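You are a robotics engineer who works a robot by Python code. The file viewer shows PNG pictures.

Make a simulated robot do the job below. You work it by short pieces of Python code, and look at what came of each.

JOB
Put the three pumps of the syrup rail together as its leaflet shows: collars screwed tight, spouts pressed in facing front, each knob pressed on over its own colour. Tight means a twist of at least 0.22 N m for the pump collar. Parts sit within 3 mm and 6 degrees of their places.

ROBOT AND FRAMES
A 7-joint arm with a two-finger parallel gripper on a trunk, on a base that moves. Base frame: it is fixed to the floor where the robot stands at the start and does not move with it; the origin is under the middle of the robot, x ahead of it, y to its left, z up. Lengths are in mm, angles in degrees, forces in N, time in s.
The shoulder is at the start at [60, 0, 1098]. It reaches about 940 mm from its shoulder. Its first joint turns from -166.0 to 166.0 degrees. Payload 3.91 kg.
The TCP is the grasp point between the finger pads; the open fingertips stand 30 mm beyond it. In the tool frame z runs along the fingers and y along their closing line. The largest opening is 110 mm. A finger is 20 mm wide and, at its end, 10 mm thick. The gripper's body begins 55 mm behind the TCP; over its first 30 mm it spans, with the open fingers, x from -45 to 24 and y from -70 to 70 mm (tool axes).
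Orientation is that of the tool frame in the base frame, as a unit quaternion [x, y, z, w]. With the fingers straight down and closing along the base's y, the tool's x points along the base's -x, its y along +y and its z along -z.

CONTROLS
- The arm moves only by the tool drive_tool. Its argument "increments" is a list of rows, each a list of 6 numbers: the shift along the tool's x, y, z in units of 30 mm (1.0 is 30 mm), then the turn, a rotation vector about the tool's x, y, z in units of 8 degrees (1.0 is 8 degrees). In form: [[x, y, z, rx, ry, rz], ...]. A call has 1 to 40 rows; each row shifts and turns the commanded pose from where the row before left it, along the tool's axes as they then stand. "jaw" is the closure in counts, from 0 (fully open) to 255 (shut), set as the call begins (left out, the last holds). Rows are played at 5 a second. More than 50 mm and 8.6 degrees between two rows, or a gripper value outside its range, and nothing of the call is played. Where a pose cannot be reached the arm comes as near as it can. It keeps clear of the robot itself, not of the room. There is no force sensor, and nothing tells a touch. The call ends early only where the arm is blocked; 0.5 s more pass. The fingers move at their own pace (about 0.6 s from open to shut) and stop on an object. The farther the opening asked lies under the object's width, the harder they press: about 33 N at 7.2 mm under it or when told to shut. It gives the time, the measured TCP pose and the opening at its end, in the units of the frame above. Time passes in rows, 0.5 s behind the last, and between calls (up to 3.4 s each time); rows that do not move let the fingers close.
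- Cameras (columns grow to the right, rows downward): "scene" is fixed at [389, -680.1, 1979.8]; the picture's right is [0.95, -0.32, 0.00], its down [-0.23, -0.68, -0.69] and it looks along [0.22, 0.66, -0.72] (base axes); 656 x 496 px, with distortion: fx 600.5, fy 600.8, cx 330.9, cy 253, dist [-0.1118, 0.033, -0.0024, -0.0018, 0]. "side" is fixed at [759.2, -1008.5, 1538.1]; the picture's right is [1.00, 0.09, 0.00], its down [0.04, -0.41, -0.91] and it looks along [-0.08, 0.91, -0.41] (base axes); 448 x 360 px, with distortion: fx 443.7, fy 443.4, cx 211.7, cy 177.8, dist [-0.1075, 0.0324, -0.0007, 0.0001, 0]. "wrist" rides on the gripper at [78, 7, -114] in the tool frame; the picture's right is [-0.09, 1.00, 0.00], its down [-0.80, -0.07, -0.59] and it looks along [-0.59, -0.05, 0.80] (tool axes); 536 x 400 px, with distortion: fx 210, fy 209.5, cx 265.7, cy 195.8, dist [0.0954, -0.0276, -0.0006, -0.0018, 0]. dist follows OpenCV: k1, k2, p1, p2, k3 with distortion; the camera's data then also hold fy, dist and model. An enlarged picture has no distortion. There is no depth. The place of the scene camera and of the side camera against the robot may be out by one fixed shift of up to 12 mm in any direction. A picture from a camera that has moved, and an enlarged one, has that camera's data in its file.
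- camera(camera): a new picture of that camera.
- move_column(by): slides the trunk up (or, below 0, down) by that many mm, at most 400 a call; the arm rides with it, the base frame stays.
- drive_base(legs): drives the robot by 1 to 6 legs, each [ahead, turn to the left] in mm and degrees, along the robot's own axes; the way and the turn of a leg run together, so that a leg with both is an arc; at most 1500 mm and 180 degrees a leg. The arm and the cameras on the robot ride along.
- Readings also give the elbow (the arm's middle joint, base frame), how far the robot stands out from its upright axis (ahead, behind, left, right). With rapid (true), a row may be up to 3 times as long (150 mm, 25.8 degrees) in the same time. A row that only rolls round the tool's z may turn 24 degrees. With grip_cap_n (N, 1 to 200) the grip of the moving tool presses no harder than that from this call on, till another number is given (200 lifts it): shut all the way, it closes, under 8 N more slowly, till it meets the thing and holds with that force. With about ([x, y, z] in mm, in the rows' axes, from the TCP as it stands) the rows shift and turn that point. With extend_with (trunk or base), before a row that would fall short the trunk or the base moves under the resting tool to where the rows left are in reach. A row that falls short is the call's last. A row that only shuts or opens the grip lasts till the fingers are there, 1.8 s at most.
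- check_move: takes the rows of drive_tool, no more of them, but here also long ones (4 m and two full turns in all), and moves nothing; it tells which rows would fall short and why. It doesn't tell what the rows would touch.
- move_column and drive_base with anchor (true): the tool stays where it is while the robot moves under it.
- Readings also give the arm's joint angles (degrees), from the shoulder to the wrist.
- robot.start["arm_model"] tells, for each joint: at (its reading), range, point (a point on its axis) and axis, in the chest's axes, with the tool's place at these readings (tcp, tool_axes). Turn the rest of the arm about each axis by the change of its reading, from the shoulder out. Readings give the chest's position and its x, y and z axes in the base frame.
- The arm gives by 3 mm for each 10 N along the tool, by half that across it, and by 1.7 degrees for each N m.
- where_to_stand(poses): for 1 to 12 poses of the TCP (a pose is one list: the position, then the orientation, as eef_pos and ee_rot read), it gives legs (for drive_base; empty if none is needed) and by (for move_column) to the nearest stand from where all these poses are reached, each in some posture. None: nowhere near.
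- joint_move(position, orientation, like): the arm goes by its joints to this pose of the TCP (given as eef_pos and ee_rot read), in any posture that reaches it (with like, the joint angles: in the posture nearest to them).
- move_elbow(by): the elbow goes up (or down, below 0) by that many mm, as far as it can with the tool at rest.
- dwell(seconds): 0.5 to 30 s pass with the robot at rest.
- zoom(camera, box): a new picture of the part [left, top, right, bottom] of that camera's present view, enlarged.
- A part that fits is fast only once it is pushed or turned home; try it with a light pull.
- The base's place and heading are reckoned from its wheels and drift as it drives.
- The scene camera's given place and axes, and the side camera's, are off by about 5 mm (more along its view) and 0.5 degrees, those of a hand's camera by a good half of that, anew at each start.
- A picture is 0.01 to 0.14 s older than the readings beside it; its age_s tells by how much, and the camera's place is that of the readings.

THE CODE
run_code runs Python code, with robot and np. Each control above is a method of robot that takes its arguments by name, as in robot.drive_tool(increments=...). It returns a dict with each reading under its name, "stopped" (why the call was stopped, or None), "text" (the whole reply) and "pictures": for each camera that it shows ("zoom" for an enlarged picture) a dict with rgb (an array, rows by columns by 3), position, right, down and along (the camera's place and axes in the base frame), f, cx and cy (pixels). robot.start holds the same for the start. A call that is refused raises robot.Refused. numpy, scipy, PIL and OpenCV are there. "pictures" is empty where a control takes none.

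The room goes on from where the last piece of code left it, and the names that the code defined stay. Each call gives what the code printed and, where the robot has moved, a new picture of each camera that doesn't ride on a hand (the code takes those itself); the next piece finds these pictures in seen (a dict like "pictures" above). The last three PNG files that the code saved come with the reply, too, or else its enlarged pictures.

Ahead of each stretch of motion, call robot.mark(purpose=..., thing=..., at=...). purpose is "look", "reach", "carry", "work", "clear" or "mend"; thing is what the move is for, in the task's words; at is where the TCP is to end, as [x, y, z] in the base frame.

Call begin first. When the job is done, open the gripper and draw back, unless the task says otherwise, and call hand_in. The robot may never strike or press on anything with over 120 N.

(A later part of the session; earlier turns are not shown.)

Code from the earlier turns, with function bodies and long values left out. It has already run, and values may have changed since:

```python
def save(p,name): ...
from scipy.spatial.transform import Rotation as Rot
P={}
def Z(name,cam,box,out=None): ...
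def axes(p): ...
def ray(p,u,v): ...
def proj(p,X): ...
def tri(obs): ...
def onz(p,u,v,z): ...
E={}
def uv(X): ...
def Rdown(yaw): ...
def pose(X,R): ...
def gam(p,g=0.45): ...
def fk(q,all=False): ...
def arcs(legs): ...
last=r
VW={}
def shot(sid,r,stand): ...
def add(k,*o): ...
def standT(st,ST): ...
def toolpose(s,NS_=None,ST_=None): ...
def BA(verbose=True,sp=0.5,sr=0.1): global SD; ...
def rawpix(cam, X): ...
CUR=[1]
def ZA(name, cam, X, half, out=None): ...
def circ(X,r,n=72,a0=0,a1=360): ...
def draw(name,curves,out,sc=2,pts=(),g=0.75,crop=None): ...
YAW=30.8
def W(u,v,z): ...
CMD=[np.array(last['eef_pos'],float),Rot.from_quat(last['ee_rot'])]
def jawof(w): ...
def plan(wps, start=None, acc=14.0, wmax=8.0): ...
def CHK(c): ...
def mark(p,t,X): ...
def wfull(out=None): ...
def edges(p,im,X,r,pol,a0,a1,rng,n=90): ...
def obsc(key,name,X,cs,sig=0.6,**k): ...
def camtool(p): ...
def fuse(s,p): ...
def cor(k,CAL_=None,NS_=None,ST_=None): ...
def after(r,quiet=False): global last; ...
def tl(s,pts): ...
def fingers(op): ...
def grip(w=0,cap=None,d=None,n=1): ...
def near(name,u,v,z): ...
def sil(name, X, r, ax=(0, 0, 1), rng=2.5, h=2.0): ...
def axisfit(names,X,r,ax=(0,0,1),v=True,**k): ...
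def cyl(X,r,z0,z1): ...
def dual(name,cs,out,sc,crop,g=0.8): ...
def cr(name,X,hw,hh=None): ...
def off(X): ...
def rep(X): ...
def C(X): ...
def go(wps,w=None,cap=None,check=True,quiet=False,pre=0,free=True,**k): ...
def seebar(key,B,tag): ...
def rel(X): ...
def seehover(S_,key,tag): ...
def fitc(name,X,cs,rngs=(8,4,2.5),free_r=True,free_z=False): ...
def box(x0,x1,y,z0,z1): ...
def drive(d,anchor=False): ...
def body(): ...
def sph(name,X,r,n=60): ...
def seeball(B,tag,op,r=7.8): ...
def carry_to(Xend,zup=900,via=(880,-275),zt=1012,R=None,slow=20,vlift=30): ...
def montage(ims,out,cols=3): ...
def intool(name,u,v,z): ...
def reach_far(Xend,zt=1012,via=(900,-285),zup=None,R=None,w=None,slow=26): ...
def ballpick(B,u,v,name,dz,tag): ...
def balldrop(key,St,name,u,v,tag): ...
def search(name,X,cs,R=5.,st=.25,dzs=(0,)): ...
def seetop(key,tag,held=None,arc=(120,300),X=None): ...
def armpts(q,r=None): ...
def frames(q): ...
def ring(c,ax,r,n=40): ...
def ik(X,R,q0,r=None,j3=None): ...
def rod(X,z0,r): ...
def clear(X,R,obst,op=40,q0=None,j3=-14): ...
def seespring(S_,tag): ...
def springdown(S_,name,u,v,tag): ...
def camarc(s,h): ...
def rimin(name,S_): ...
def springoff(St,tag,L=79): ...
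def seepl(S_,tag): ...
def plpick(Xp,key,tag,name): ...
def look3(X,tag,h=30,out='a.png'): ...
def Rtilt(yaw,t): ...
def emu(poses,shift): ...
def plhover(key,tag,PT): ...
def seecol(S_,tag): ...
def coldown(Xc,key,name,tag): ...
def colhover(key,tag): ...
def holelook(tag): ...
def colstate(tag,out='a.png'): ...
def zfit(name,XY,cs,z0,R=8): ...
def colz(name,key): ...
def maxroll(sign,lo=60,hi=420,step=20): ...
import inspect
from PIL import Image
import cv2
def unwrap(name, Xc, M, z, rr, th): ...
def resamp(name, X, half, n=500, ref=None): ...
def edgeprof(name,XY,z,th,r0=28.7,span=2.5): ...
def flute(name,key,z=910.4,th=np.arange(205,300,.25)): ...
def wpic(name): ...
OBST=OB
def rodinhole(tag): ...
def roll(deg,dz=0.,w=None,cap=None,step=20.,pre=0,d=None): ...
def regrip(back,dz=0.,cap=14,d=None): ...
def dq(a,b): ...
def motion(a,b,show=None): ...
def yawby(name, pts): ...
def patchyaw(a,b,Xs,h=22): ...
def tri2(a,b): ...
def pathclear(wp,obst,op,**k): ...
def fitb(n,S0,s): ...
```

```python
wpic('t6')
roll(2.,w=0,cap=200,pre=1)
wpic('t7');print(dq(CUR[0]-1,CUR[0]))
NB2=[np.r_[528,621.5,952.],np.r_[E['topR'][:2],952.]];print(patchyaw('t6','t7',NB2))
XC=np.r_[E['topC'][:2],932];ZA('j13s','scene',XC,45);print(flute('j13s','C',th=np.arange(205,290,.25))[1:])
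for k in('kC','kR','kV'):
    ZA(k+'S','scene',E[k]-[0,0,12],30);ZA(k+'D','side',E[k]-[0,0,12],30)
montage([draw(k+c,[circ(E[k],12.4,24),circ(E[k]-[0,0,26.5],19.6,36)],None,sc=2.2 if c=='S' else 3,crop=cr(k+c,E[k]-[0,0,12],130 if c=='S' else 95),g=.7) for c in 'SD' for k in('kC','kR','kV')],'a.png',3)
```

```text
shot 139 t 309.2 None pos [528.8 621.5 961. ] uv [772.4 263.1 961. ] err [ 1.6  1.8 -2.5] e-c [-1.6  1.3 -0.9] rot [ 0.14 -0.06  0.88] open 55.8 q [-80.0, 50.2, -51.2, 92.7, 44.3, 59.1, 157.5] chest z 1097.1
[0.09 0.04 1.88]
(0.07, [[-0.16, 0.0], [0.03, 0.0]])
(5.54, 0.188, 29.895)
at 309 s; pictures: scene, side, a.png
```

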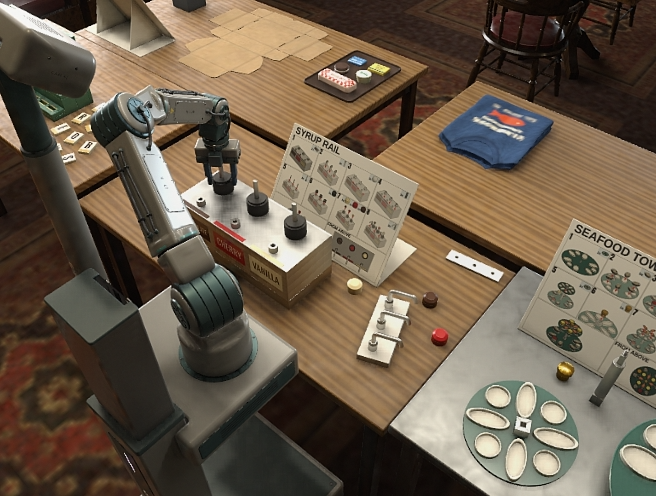

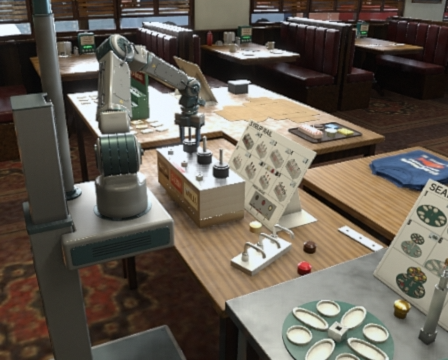

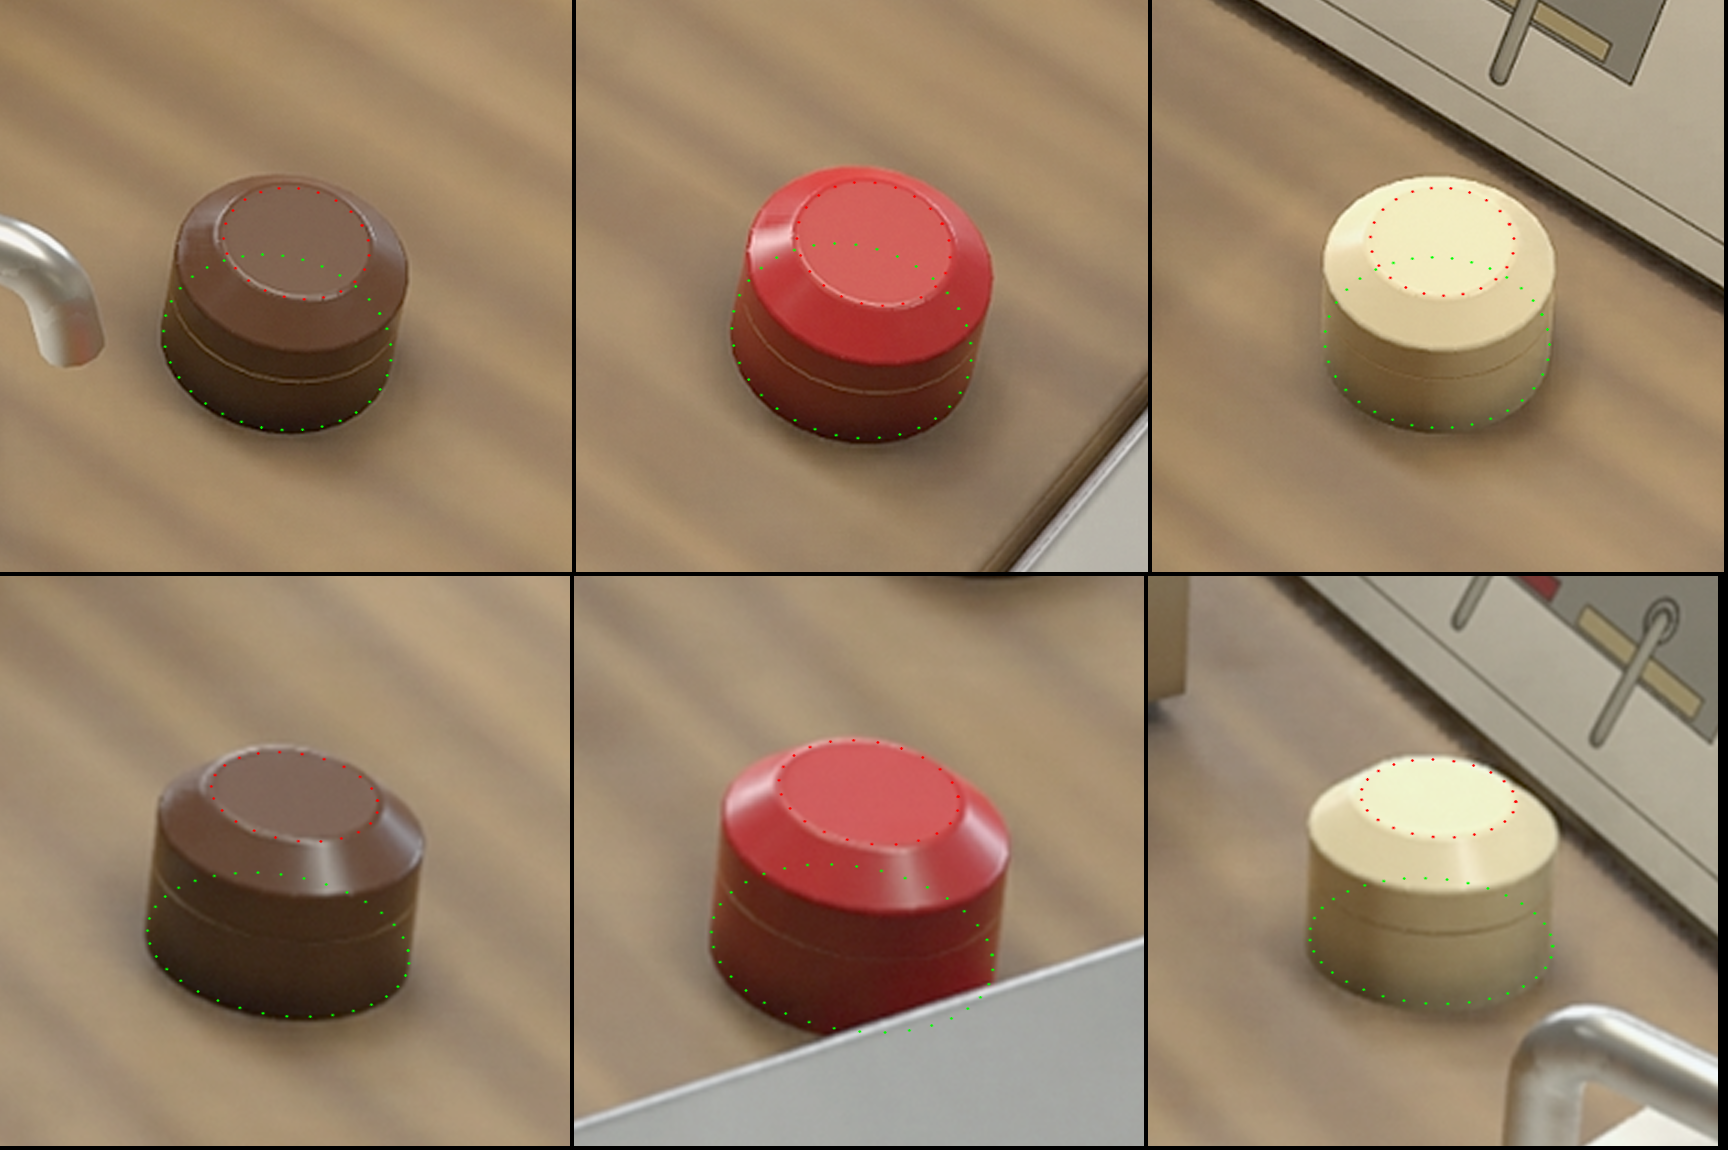

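```python
def cyl(X,r,z0,z1): return np.array([[X[0]+r*np.cos(t),X[1]+r*np.sin(t),z] for t in np.linspace(0,2*np.pi,16,endpoint=False) for z in np.arange(z0,z1+.1,6)])
SPT=[W(717.6,-388,822),W(782.3,-364,822),W(849.3,-338.6,822)];ad=W(.36,-.93,0)-W(0,0,0)
OBST['SP']=np.vstack([np.vstack([cyl(t-ad*s,6,840,852) for s in np.arange(0,76,5)]+[cyl(t,6,820,846),cyl(t-ad*72,11,777,846)]) for t in SPT])
OBST['COL']=np.vstack([cyl(E['top'+k],29,910,953) for k in'CRV'])
y0=np.degrees(np.arctan2(*(-CMD[1].as_matrix()[1::-1,0])));y0=YAW+((y0-YAW+270)%360-270);print(y0-YAW)
H=C(E['kR']+[0,0,46])
wp=[(CMD[0]+[0,0,104],Rdown(y0+12),30,25),(C(W(790,-130,1062)),Rdown(y0+52),45,90),(C(W(828,-400,960)),Rdown(YAW-64),45,70),(H+[0,0,30],Rdown(YAW-60),36,24),(H,None,20)]
cl=pathclear(wp,OBST,70)
```

```text
-144.0
24 {'LF': ('fing', 136, array([ 808., -269., 1010.])), 'RAIL': ('fing', 41, array([770., 262., 979.])), 'RODS': ('body', 25, array([770., 262., 979.])), 'STEEL': ('fing', 23, array([ 832., -428.,  847.])), 'SP': ('fing', 48, array([ 830., -419.,  894.])), 'COL': ('fing', 5, array([770., 262., 979.]))} [ 15.  52. -25.  99.  34.  36.   0.] every row is in reach
at 309 s; pictures: scene, side
```

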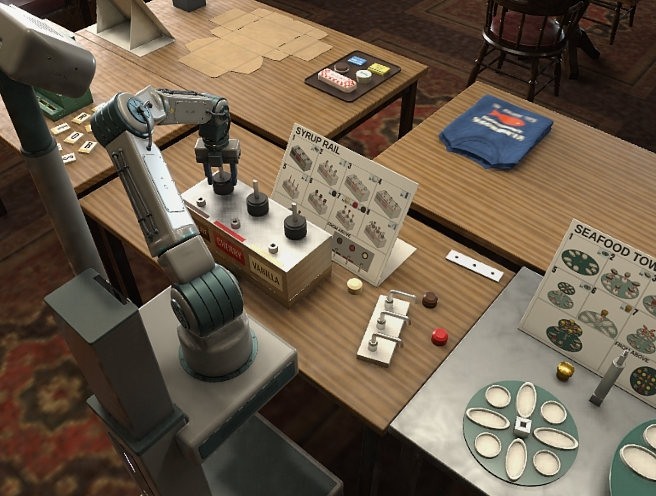

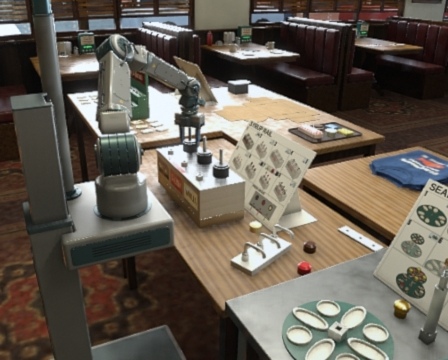

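```python
KC=[(12.5,0,0),(19.8,-7,0)]
def seeknob(S_,tag,out='a.png'):
    n=tag+'w';ZA(n,'wrist',S_-[0,0,5],32);arc=camarc(CUR[0],110);cs=[(12.5,0,0),(19.8,-7,0,*arc)]
    X0=search(n,S_,cs,R=5,st=.5);a=fitc(n,X0,cs,rngs=(4,3,2),free_r=False);Xw=a[0]
    b=fitc(n,Xw,[(12.5,0,0)],rngs=(3,2),free_r=True);T,M=toolpose(CUR[0])
    print('knob',Xw,Xw-S_,a[2],'in tool',M.T@(Xw-T),'top only',M.T@(b[0]-T),b[1])
    cs=[circ(Xw,12.5,36),circ(Xw-[0,0,7],19.8,48),tl(CUR[0],fingers(last['opening']+1))]
    ZA(tag+'d','side',S_,45);ZA(tag+'s','scene',S_,45)
    montage([draw(n,cs+[circ(Xw-[0,0,27],19.8,48)],None,sc=1.4,g=.7),draw(tag+'d',cs,None,sc=2.2,crop=cr(tag+'d',S_,120,124),g=.7),draw(tag+'s',cs,None,sc=2,crop=cr(tag+'s',S_,140,136),g=.7)],out,3)
    return Xw
mark('reach','red knob',H)
go(wp,w=68,cap=200,pre=2)
Xk=seeknob(E['kR'],'n1');wfull('b.png')
```

```text
shot 140 t 315.1 None pos [928.7  55.5 830.8] uv [ 826.2 -427.8  830.8] err [-5.1 -3.3 -3.4] e-c [-2.6  0.1  1.4] rot [-0.08  0.39 -0.3 ] open 68.0 q [11.9, 53.7, -28.8, 99.5, 39.3, 37.6, -3.2] chest z 1097.3
knob [935.415  58.101 786.083] [ 0.358 -2.65   0.   ] (163, 0.42) in tool [-4.338  3.107 44.698] top only [-4.365  3.257 44.698] [12.338]
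at 315 s; pictures: scene, side, a.png, b.png
```

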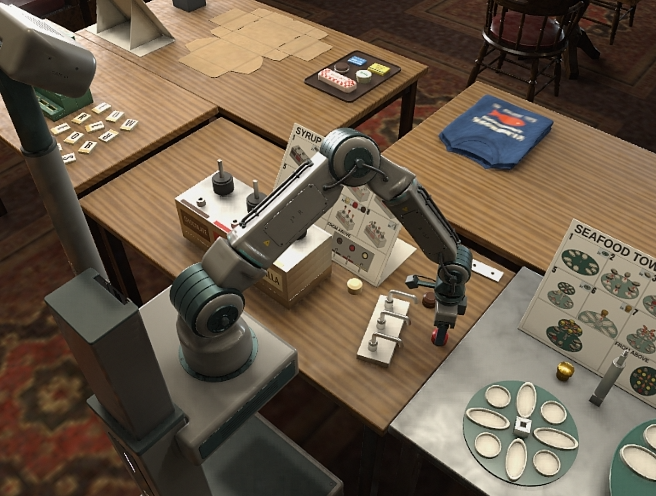

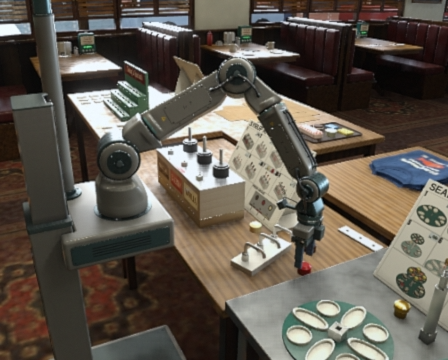

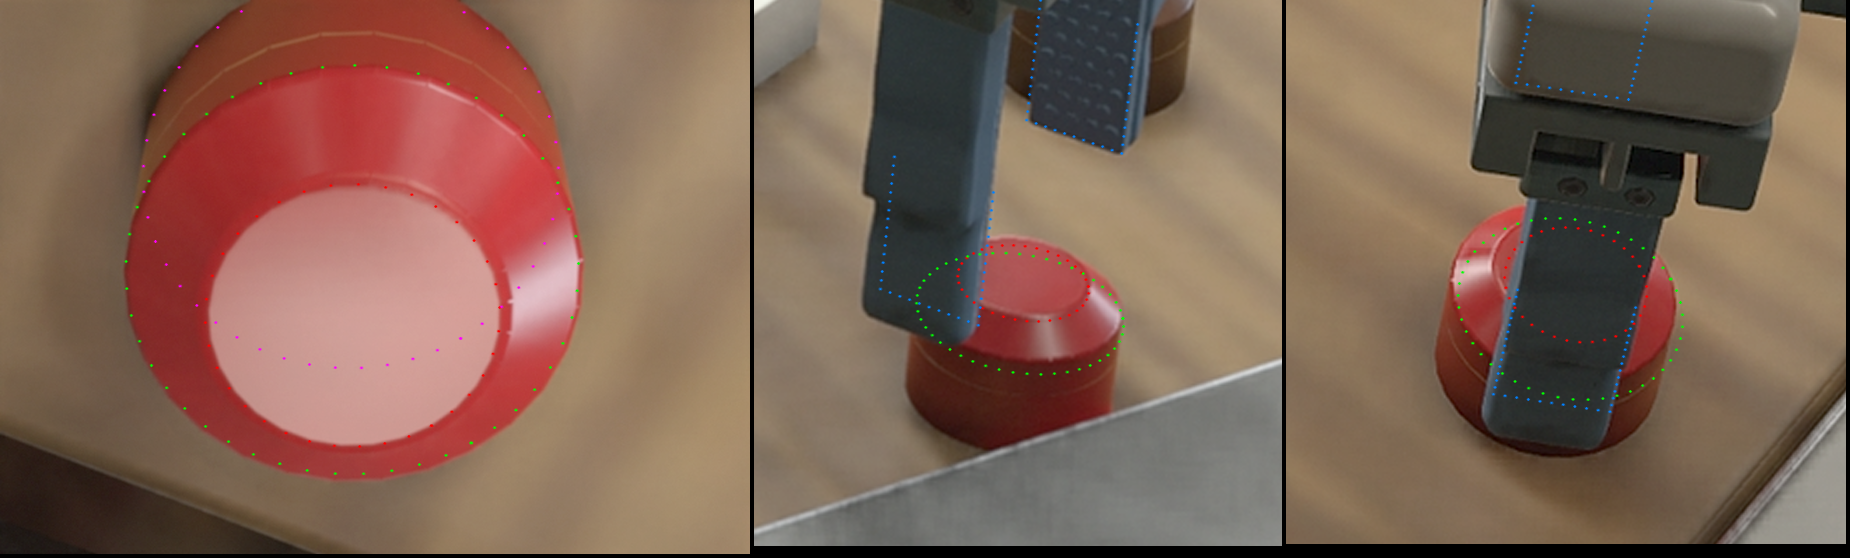

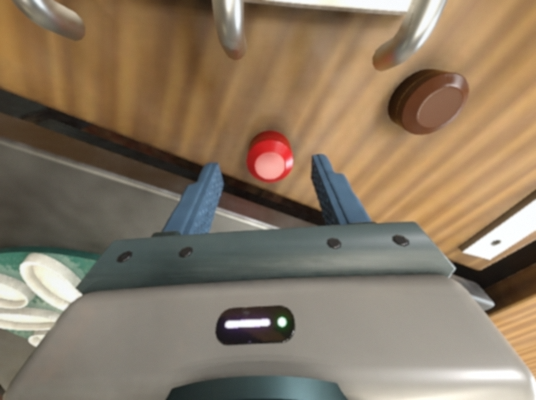

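```python
KC=[(12.4,0,0),(19.9,-6,0)]
def seeknob(S_,tag,out='a.png'):
    n=tag+'w';ZA(n,'wrist',S_-[0,0,5],32);cs=KC
    X0=search(n,S_,cs,R=5,st=.5);a=fitc(n,X0,cs,rngs=(4,3,2),free_r=False);Xw=a[0]
    b=fitc(n,Xw,cs,rngs=(3,2),free_r=True);T,M=toolpose(CUR[0])
    print('knob',Xw,Xw-S_,a[2],'in tool',M.T@(Xw-T),'free r',M.T@(b[0]-T),b[1])
    cs=[circ(Xw,12.4,36),circ(Xw-[0,0,6],19.9,48),tl(CUR[0],fingers(last['opening']+1))]
    ZA(tag+'d','side',S_,45);ZA(tag+'s','scene',S_,45)
    montage([draw(n,cs+[circ(Xw-[0,0,27],19.9,48)],None,sc=1.4,g=.7),draw(tag+'d',cs,None,sc=2.2,crop=cr(tag+'d',S_,120,124),g=.7),draw(tag+'s',cs,None,sc=2,crop=cr(tag+'s',S_,140,136),g=.7)],out,3)
    return Xw
def knobdown(Xk,tag,zt=7.5,w=56):
    T,M=toolpose(CUR[0]);st=M.T@(Xk-T)
    G=CMD[0]+CMD[1].apply([st[0]*.85,st[1]*.85,st[2]-zt])
    go([(G+[0,0,24],None,12,5),(G,None,12)],w=w)
    Xw=seeknob(Xk,tag);T,M=toolpose(CUR[0]);return M.T@(Xw-T)
Z('tips140','wrist',[0,0,480,358]);VW['tips140']=('wrist',CUR[0])
mark('reach','red knob',C(E['kR']+[0,0,7.5]))
st=knobdown(Xk,'n2');print(st)
```

```text
shot 141 t 316.3 None pos [935.1  55.8 792.4] uv [ 831.8 -430.8  792.4] err [-3.3 -3.6 -4.7] e-c [-0.2  1.  -0.7] rot [-0.14  0.34 -0.32] open 55.8 q [13.7, 58.4, -26.4, 96.7, 40.7, 35.3, -3.7] chest z 1097.3
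knob [935.069  58.663 786.083] [-0.346  0.562  0.   ] (157, 0.25) in tool [ 1.883 -0.118  6.298] free r [ 1.774 -0.125  6.297] [12.279 19.809]
[ 1.883 -0.118  6.298]
at 316 s; pictures: scene, side, a.png
```

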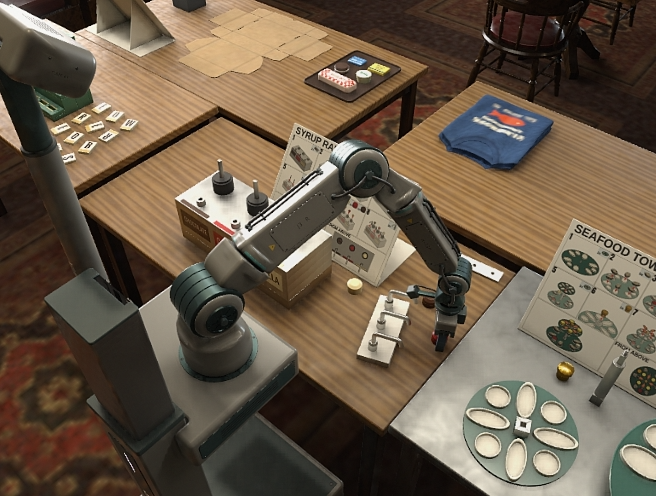

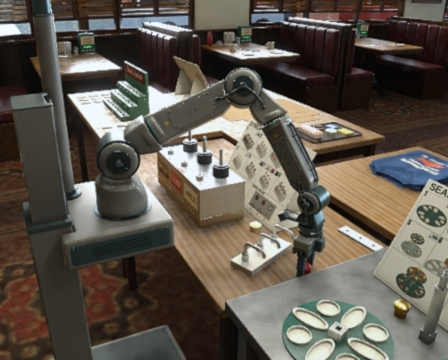

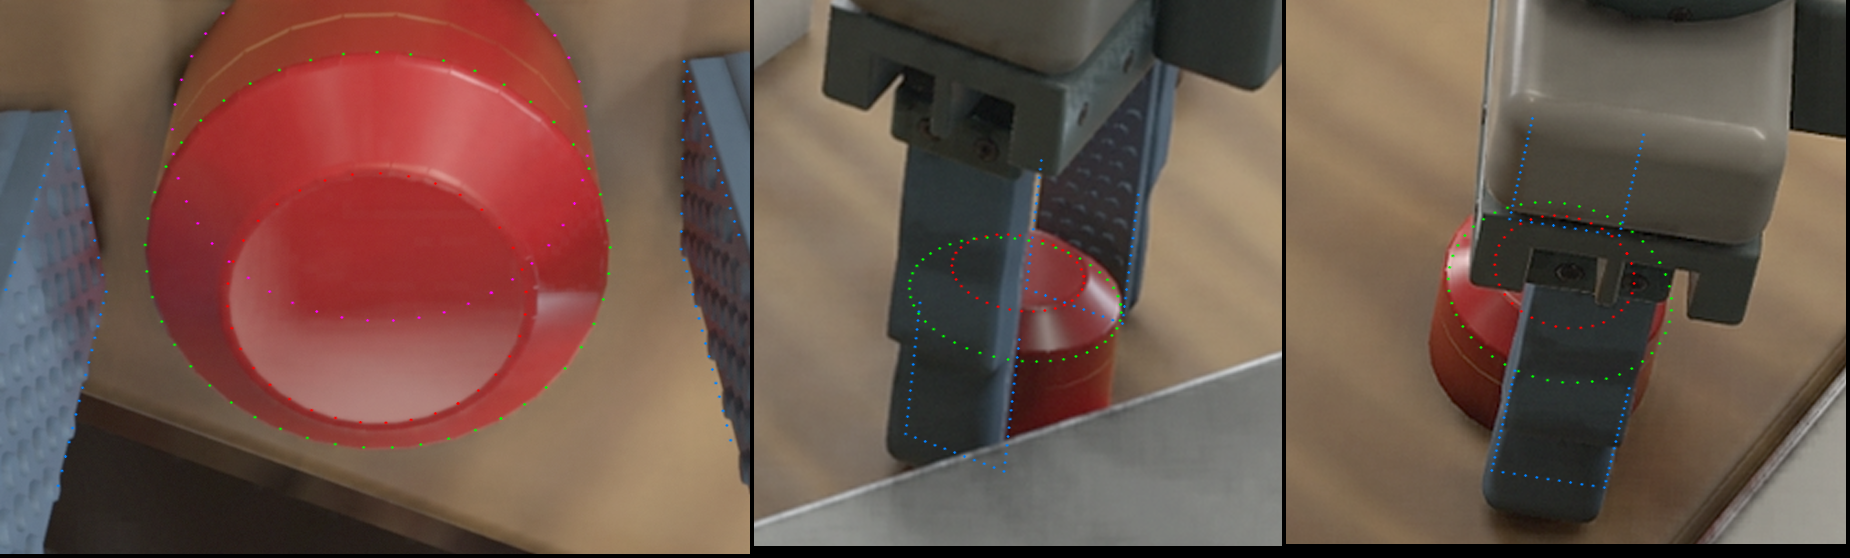

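```python
op=grip(0,cap=200,d=[1.4,0,0],n=1);assert 34<op<42
def knobintool(tag,g=(0,0,6.5)):
    T,M=toolpose(CUR[0]);n=tag+'k';X0=T+M@np.array(g);ZA(n,'wrist',X0-[0,0,5],32);cs=[(12.35,0,0),(19.85,-6,0)]
    a=fitc(n,search(n,X0,cs,R=3,st=.5),cs,rngs=(4,3,2),free_r=False,free_z=True);print('knob in tool',M.T@(a[0]-T),a[2]);return a[0]
Xk=knobintool('n3')
HR=C(np.r_[E['topR'][:2],1008.2+8+33.5]);print(HR)
wp=[(CMD[0]+[0,0,70],None,30,25),(C(W(815,-300,1040)),Rdown(YAW-50),45,90),(C(W(778,-10,1074)),Rdown(YAW-36),45,60),(HR+[0,0,16],Rdown(0),34,12),(HR,None,14)]
cl=pathclear(wp,OBST,40);assert cl>12
def showpath(wp,**k):
    rows,_=plan(wp,**k);X,R=CMD[0].copy(),CMD[1];o=[]
    for r in rows:
        X=X+R.apply(np.array(r[:3])*30);R=R*Rot.from_rotvec(np.radians(np.array(r[3:])*8));o.append(uv(X))
    o=np.array(o);print(np.round(o).astype(int).tolist());return o
o=showpath(wp);assert o[(o[:,1]>-60)&(o[:,1]<60),2].min()>1060
```

```text
shot 142 t 317.2 None pos [934.1  56.8 793.3] uv [ 831.5 -429.4  793.3] err [-3.1 -3.2 -3.7] e-c [-0.9 -0.1 -0.7] rot [-0.13  0.31 -0.35] open 38.5 q [13.5, 58.3, -26.4, 96.9, 40.7, 35.2, -3.6] chest z 1097.2
knob in tool [1.79  0.085 6.568] (155, 0.07)
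[ 596.79   507.248 1049.085]
20 {'LF': ('fing', 159, array([ 812., -281., 1031.])), 'RAIL': ('fing', 111, array([ 772.,  130., 1049.])), 'RODS': ('fing', 17, array([ 772.,  130., 1049.])), 'STEEL': ('fing', 29, array([ 836., -428.,  812.])), 'SP': ('fing', 37, array([ 831., -402.,  902.])), 'COL': ('fing', 67, array([ 772.,  130., 1049.]))} [-56.  22. -25. 107.  12.  53.  56.] every row is in reach
[[836, -428, 812], [836, -428, 840], [835, -423, 870], [831, -402, 902], [827, -376, 938], [822, -349, 975], [817, -318, 1007], [812, -281, 1031], [806, -239, 1046], [800, -195, 1053], [795, -151, 1058], [789, -106, 1063], [783, -62, 1067], [779, -19, 1070], [776, 15, 1071], [775, 49, 1070], [774, 83, 1068], [773, 114, 1066], [772, 130, 1061], [772, 130, 1049]]
at 317 s; pictures: scene, side, 1427_zoom.png
```

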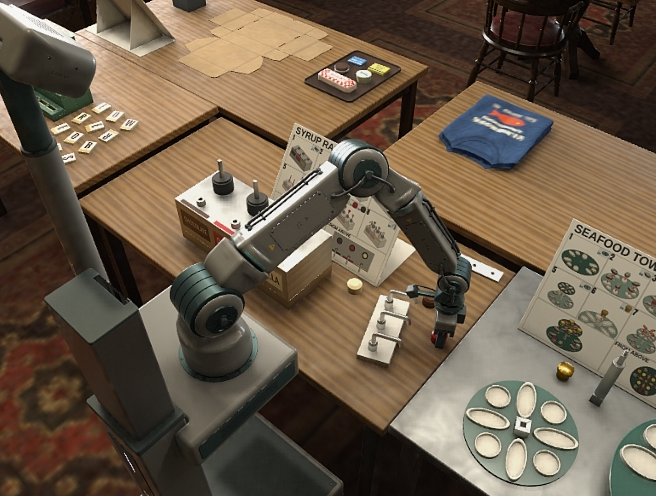

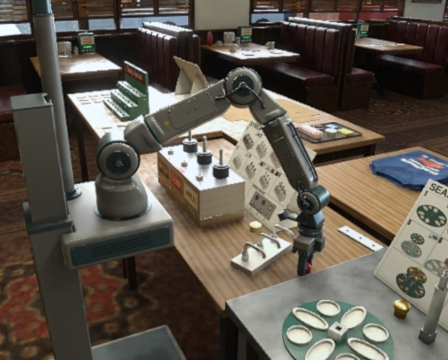

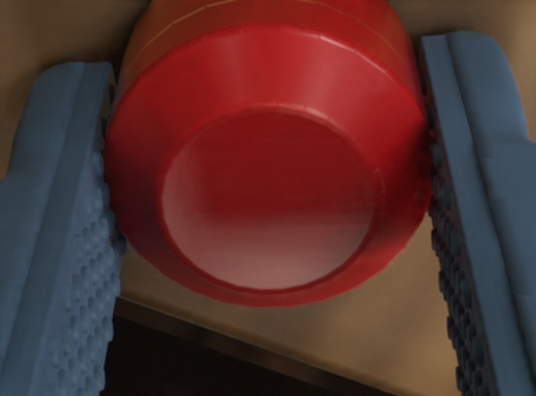

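```python
HR=HR+[1.8,0,1]
wp=[(CMD[0]+[0,0,70],None,30,25),(C(W(815,-300,1040)),Rdown(YAW-50),45,90),(C(W(778,-10,1074)),Rdown(YAW-36),45,60),(HR+[0,0,16],Rdown(0),34,12),(HR,None,14)]
mark('carry','red knob',HR)
go(wp)
def knobhover(key,tag,g=(1,0,6.5)):
    Xk=knobintool(tag,g);T,M=toolpose(CUR[0]);S0=np.r_[E['top'+key][:2],952.]
    n=tag+'w';ZA(n,'wrist',S0+[0,0,0],42);cs=[(23.95,0,0,*camarc(CUR[0],75))]
    a=fitc(n,search(n,S0,cs,R=6,st=.5),cs,rngs=(4,3,2),free_r=False);Sc=a[0];print('collar in tool',M.T@(Sc-T),a[2],'knob - collar (world)',Xk-Sc,'(tool)',M.T@(Xk-Sc))
    ZA(tag+'d','side',S0+[0,0,55],62);ZA(tag+'s','scene',S0+[0,0,55],62)
    cs=[circ(Sc,23.95,48),circ(Sc,6.55,24),circ(Sc+[0,0,56.2],4.45,18),circ(Xk-[0,0,27],19.85,48)]
    montage([draw(n,cs,None,sc=1.4,g=.6),draw(tag+'d',cs,None,sc=2.6,crop=cr(tag+'d',S0+[0,0,55],100,135),g=.6),draw(tag+'s',cs,None,sc=2.2,crop=cr(tag+'s',S0+[0,0,55],110,160),g=.6)],'a.png',3)
    return Xk,Sc
Xk,Sc=knobhover('R','n4')
```

```text
shot 143 t 321.6 None pos [ 599.3  505.6 1048.2] uv [ 773.7  127.5 1048.2] err [ 0.7 -1.6 -1.9] e-c [-1.2  1.2  0.4] rot [ 0.19  0.23 -0.42] open 38.5 q [-57.1, 22.6, -27.4, 107.4, 13.3, 53.0, 54.1] chest z 1096.5
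knob in tool [2.234 0.153 5.873] (147, 0.11)
collar in tool [ 1.163 -0.831 96.183] (89, 0.04) knob - collar (world) [-0.7    0.685 90.317] (tool) [  1.07    0.984 -90.31 ]
at 322 s; pictures: scene, side, a.png
```

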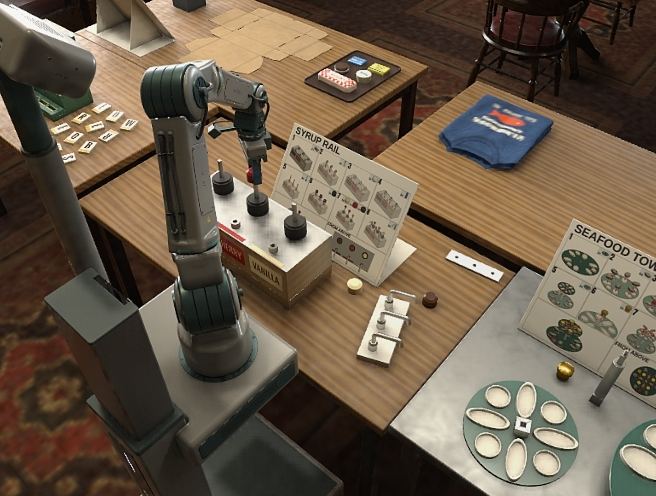

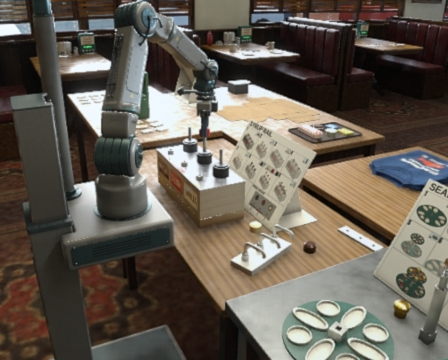

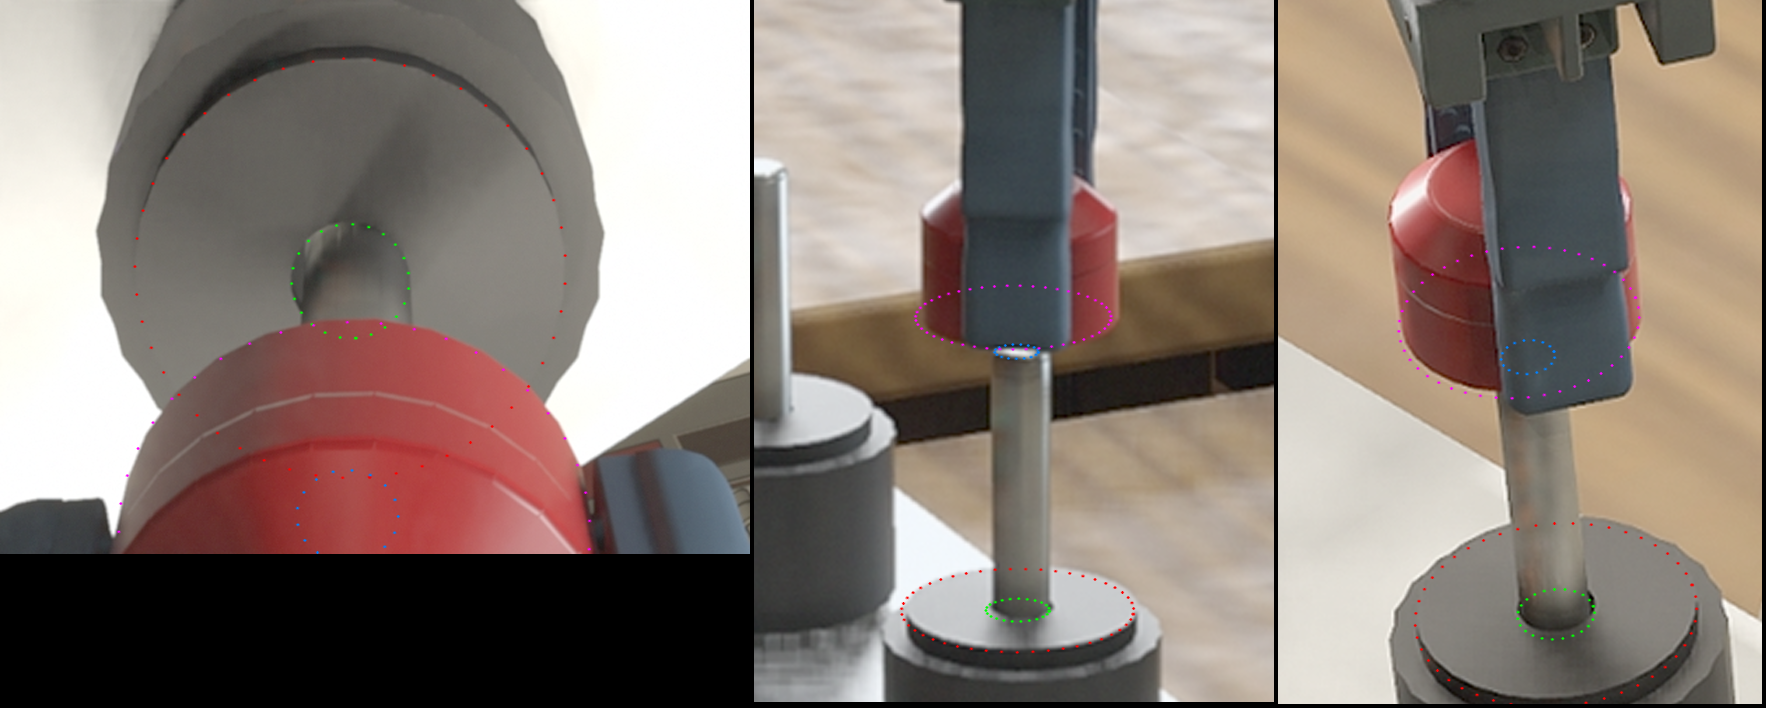

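```python
def knobz(key,tag,out='a.png'):
    Xk=knobintool(tag,(1.5,0,6));T,M=toolpose(CUR[0]);S0=np.r_[E['top'+key][:2],952.]
    n=tag+'w';ZA(n,'wrist',S0,42);cs=[(23.95,0,0,*camarc(CUR[0],60))]
    ZA(tag+'d','side',S0+[0,0,40],62);ZA(tag+'s','scene',S0+[0,0,40],62)
    im=resamp(tag+'d',S0+[0,0,40],60,720).copy();im=(255*(im/255.)**.6).astype(np.uint8)
    p=cor(tag+'d');d=S0+[0,0,40]-p['position'];c=np.hypot(*d[:2])/np.linalg.norm(d)
    for z in range(950,1051,10):
        y=int(round(360-(z-992)*c*6));im[y,::5]=[255,255,0];cv2.putText(im,str(z),(5,y-3),0,.5,(255,255,0))
    print('knob top z',Xk[2])
    Image.fromarray(np.hstack([im,(255*(resamp(tag+'s',S0+[0,0,40],60,720)/255.)**.6).astype(np.uint8)])).save(out);return Xk
G=CMD[0]+[.2,-.1,-24]
mark('work','red knob',G)
go([(G,None,7)],free=False)
knobz('R','n5')
```

```text
shot 144 t 322.7 None pos [ 600.2  505.7 1028.5] uv [ 774.5  127.  1028.5] err [ 1.4 -1.5  2.4] e-c [-0.5 -0.9 -0. ] rot [ 0.23  0.14 -0.41] open 38.5 q [-56.5, 24.5, -26.6, 108.5, 14.3, 50.2, 53.3] chest z 1096.6
knob in tool [2.181 0.128 5.893] (150, 0.13)
knob top z 1022.619714177248
at 323 s; pictures: scene, side, a.png
```

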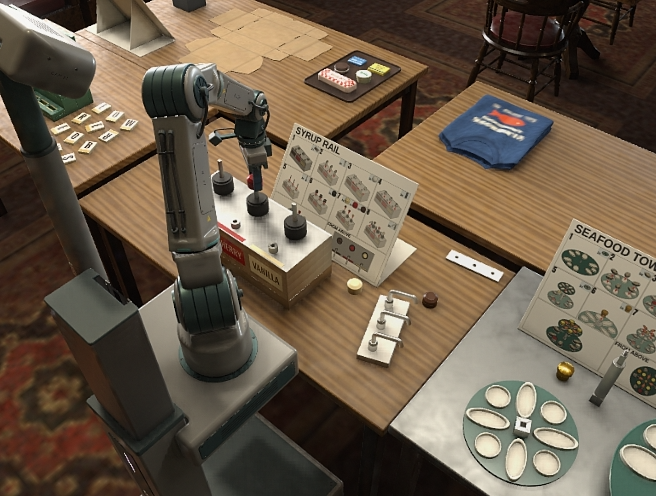

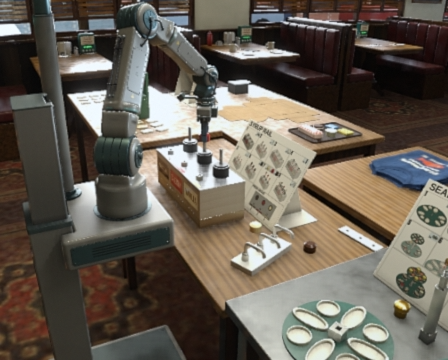

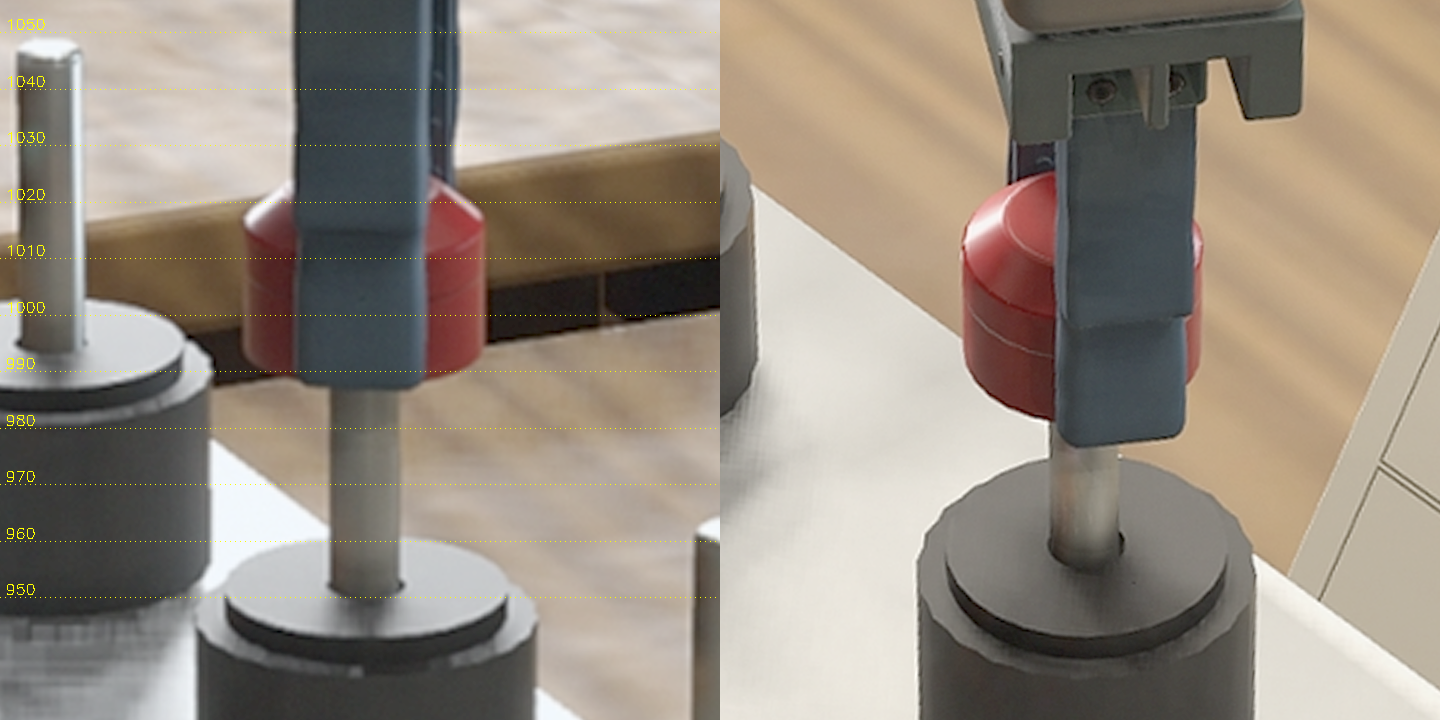

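```python
G=CMD[0]+[0,0,-7]
go([(G,None,4)],free=False)
knobz('R','n6')
```

```text
shot 145 t 323.3 None pos [ 598.7  505.9 1028.5] uv [ 773.3  128.1 1028.5] err [-0.1 -1.2  9.4] e-c [-1.5  0.7 -0.2] rot [-0.1   0.04 -0.37] open 38.5 q [-56.5, 24.9, -26.6, 108.0, 14.2, 50.5, 53.5] chest z 1097.3
knob in tool [2.06  0.066 6.015] (148, 0.09)
knob top z 1022.4680397945975
at 323 s; pictures: scene, side, a.png
```

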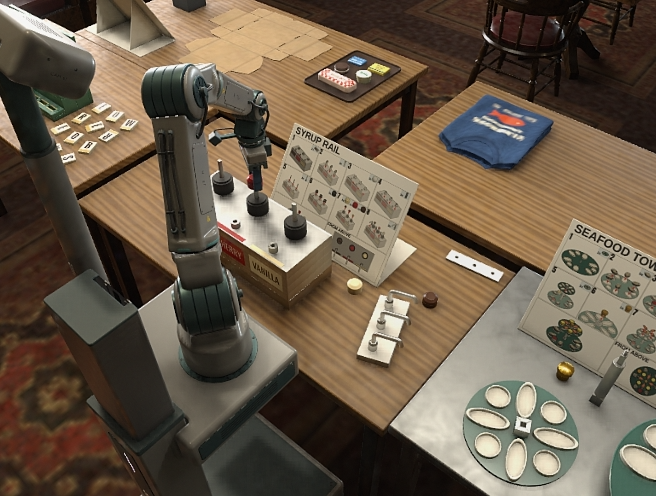

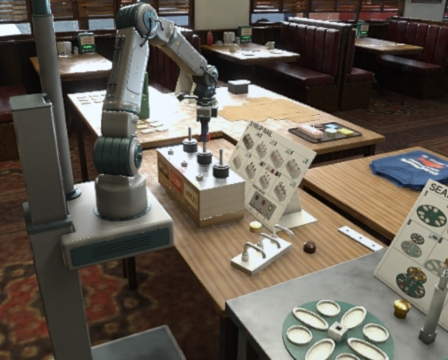

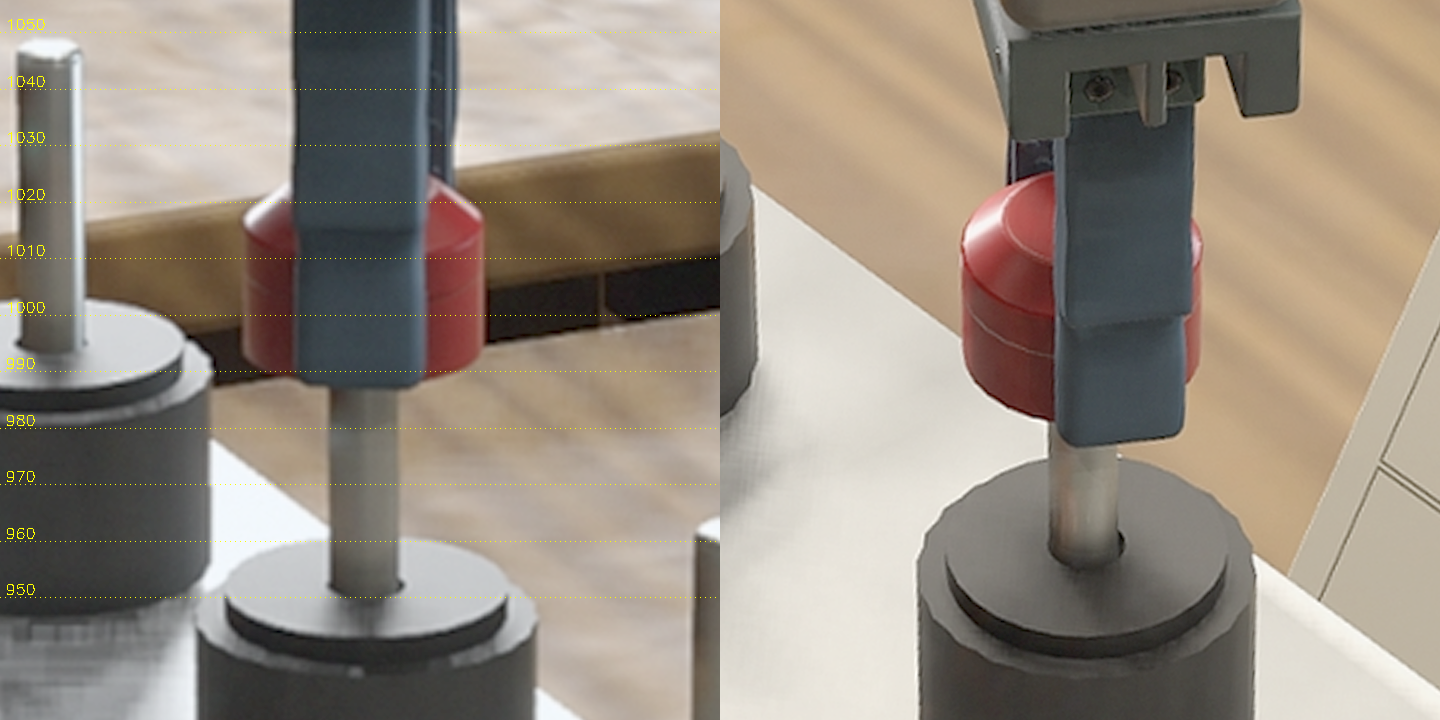

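```python
S0=np.r_[E['topR'][:2],965.]
def rodz(tag,S0):
    for c,k in(('wrist','w'),('scene','s'),('side','d')): ZA(tag+k,c,S0,20)
rodz('r0',S0)
G=CMD[0]+[0,0,14.5]
go([(G,None,6)],free=False)
knobz('R','n7');rodz('r1',S0)
Image.fromarray(np.vstack([np.hstack([(255*(resamp(t+k,S0,16,470)/255.)**.6).astype(np.uint8) for k in 'wsd']) for t in('r0','r1')])).save('b.png')
```

```text
shot 146 t 324.3 None pos [ 599.3  506.2 1030.7] uv [ 774.   128.  1030.7] err [ 0.5 -0.9 -2.9] e-c [-0.5  1.3 -1.4] rot [-0.01  0.07 -0.31] open 38.5 q [-56.6, 24.2, -26.7, 108.3, 13.8, 50.7, 53.7] chest z 1096.0
knob in tool [2.085 0.087 5.982] (146, 0.08)
knob top z 1024.7020421917146
at 324 s; pictures: scene, side, a.png, b.png
```

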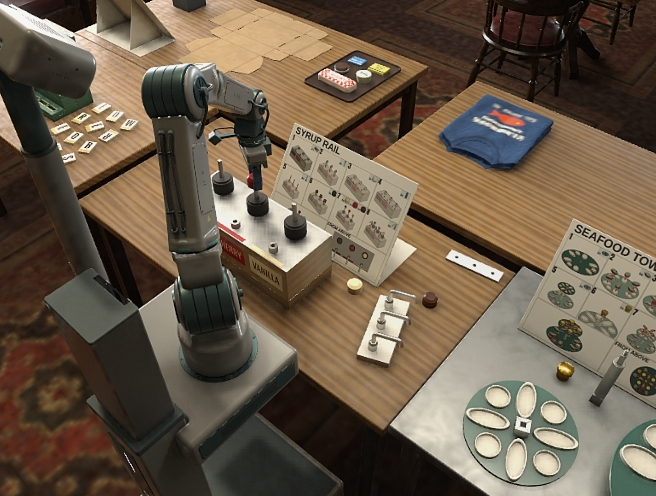

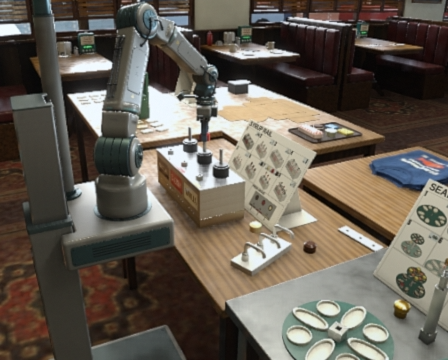

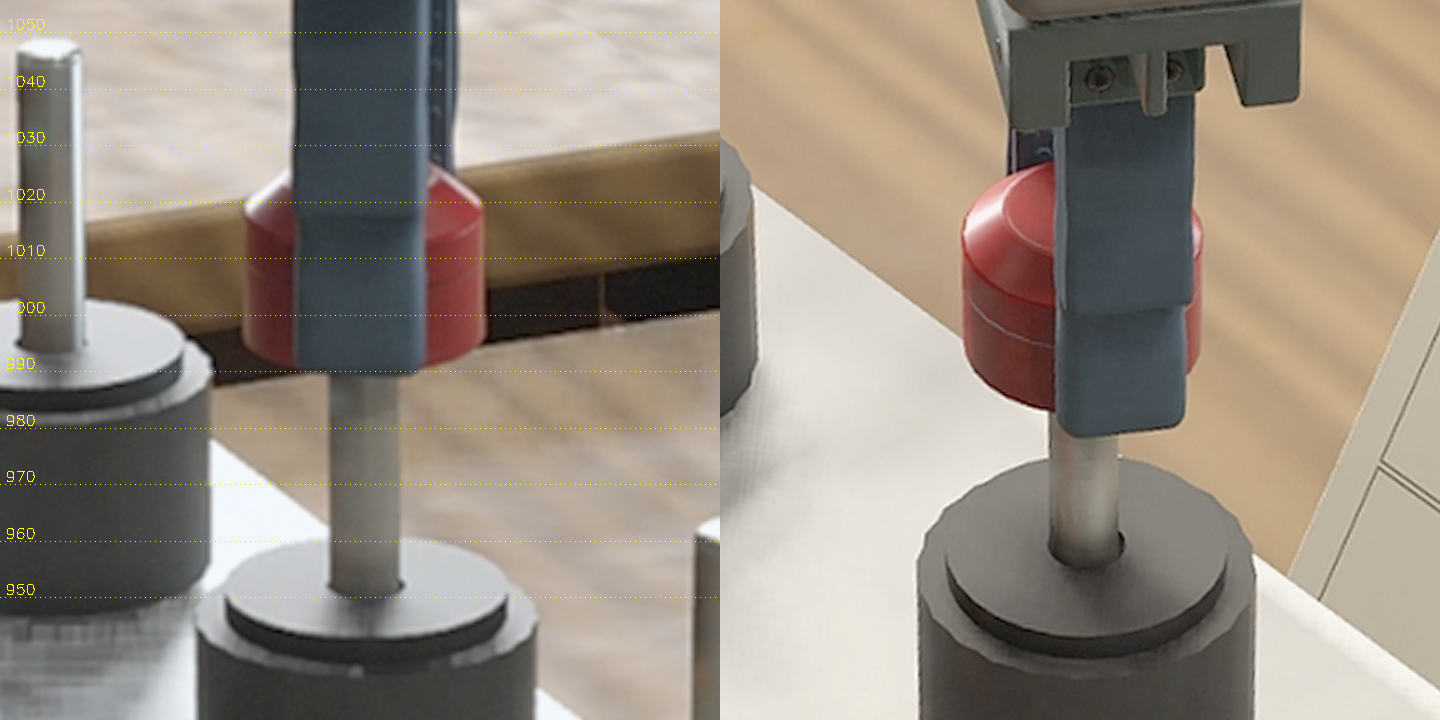

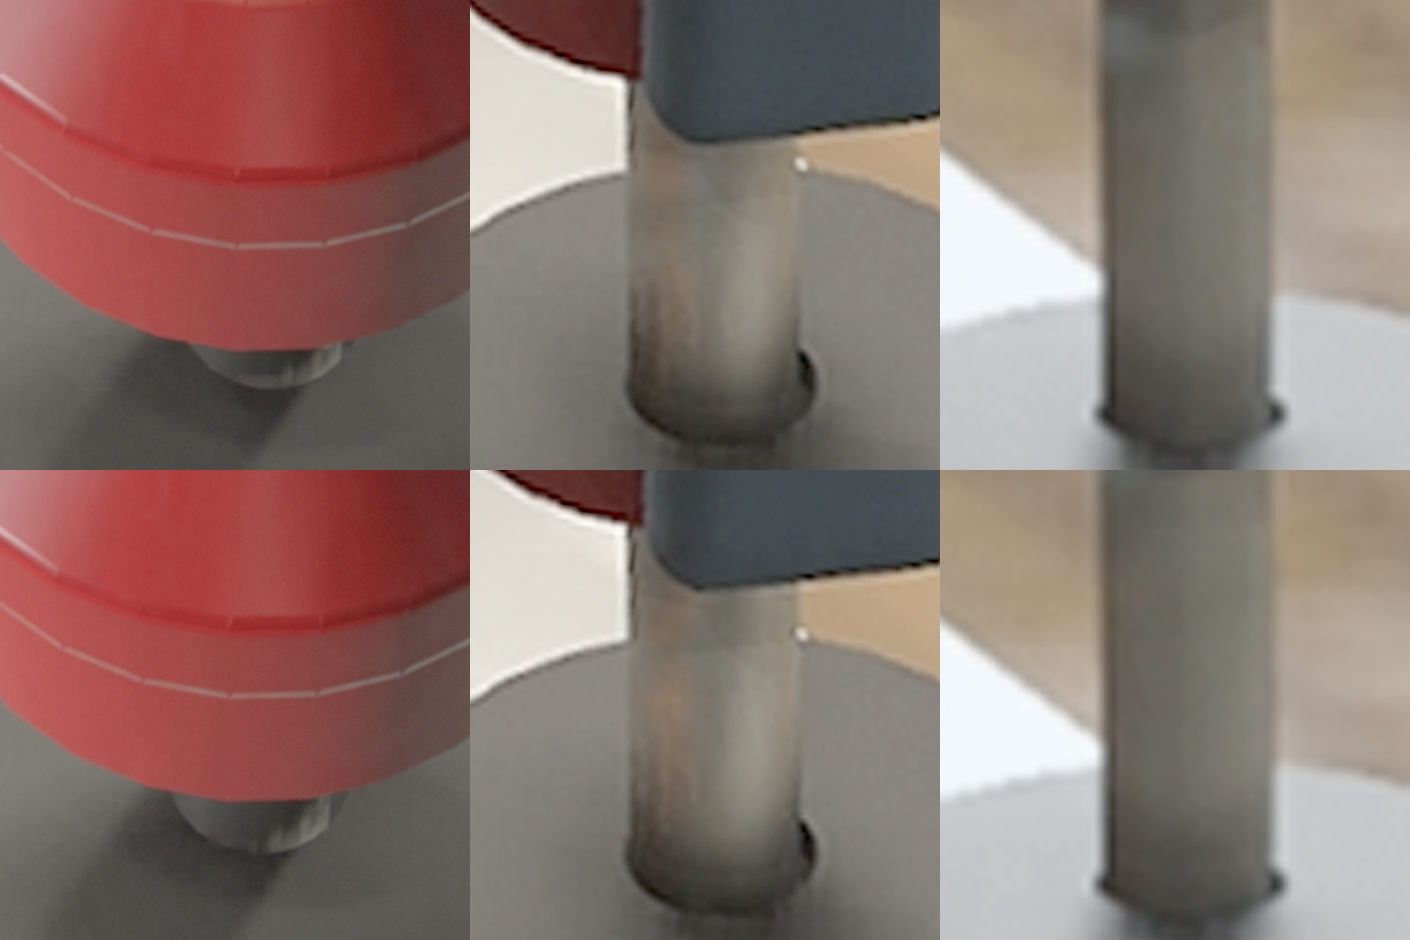

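```python
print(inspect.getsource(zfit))
XY=np.array([597.6,506.5,0])
def zprof(name,XY,r,ths,z0,z1):
    zz=np.arange(z0,z1,.05);o=[]
    for t in np.radians(ths):
        pts=np.stack([np.full_like(zz,XY[0]+r*np.cos(t)),np.full_like(zz,XY[1]+r*np.sin(t)),zz],1);u=proj(cor(name),pts).astype(np.float32)
        o.append(cv2.remap(P[name]['rgb'].astype(np.float32),u[None,:,0],u[None,:,1],cv2.INTER_CUBIC)[0])
    return zz,np.mean(o,0)
import matplotlib;matplotlib.use('Agg')
```

```text
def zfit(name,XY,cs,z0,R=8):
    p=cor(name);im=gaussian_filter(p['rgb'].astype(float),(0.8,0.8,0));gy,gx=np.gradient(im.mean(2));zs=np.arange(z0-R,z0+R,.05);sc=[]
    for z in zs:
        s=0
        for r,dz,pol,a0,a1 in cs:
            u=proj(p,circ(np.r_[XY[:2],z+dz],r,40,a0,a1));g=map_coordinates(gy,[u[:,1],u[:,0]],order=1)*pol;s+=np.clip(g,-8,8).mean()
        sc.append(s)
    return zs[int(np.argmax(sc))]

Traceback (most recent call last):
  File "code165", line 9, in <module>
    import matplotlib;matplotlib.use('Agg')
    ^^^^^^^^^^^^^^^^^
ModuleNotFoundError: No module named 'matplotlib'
at 324 s; pictures: none, as the robot has not moved
```

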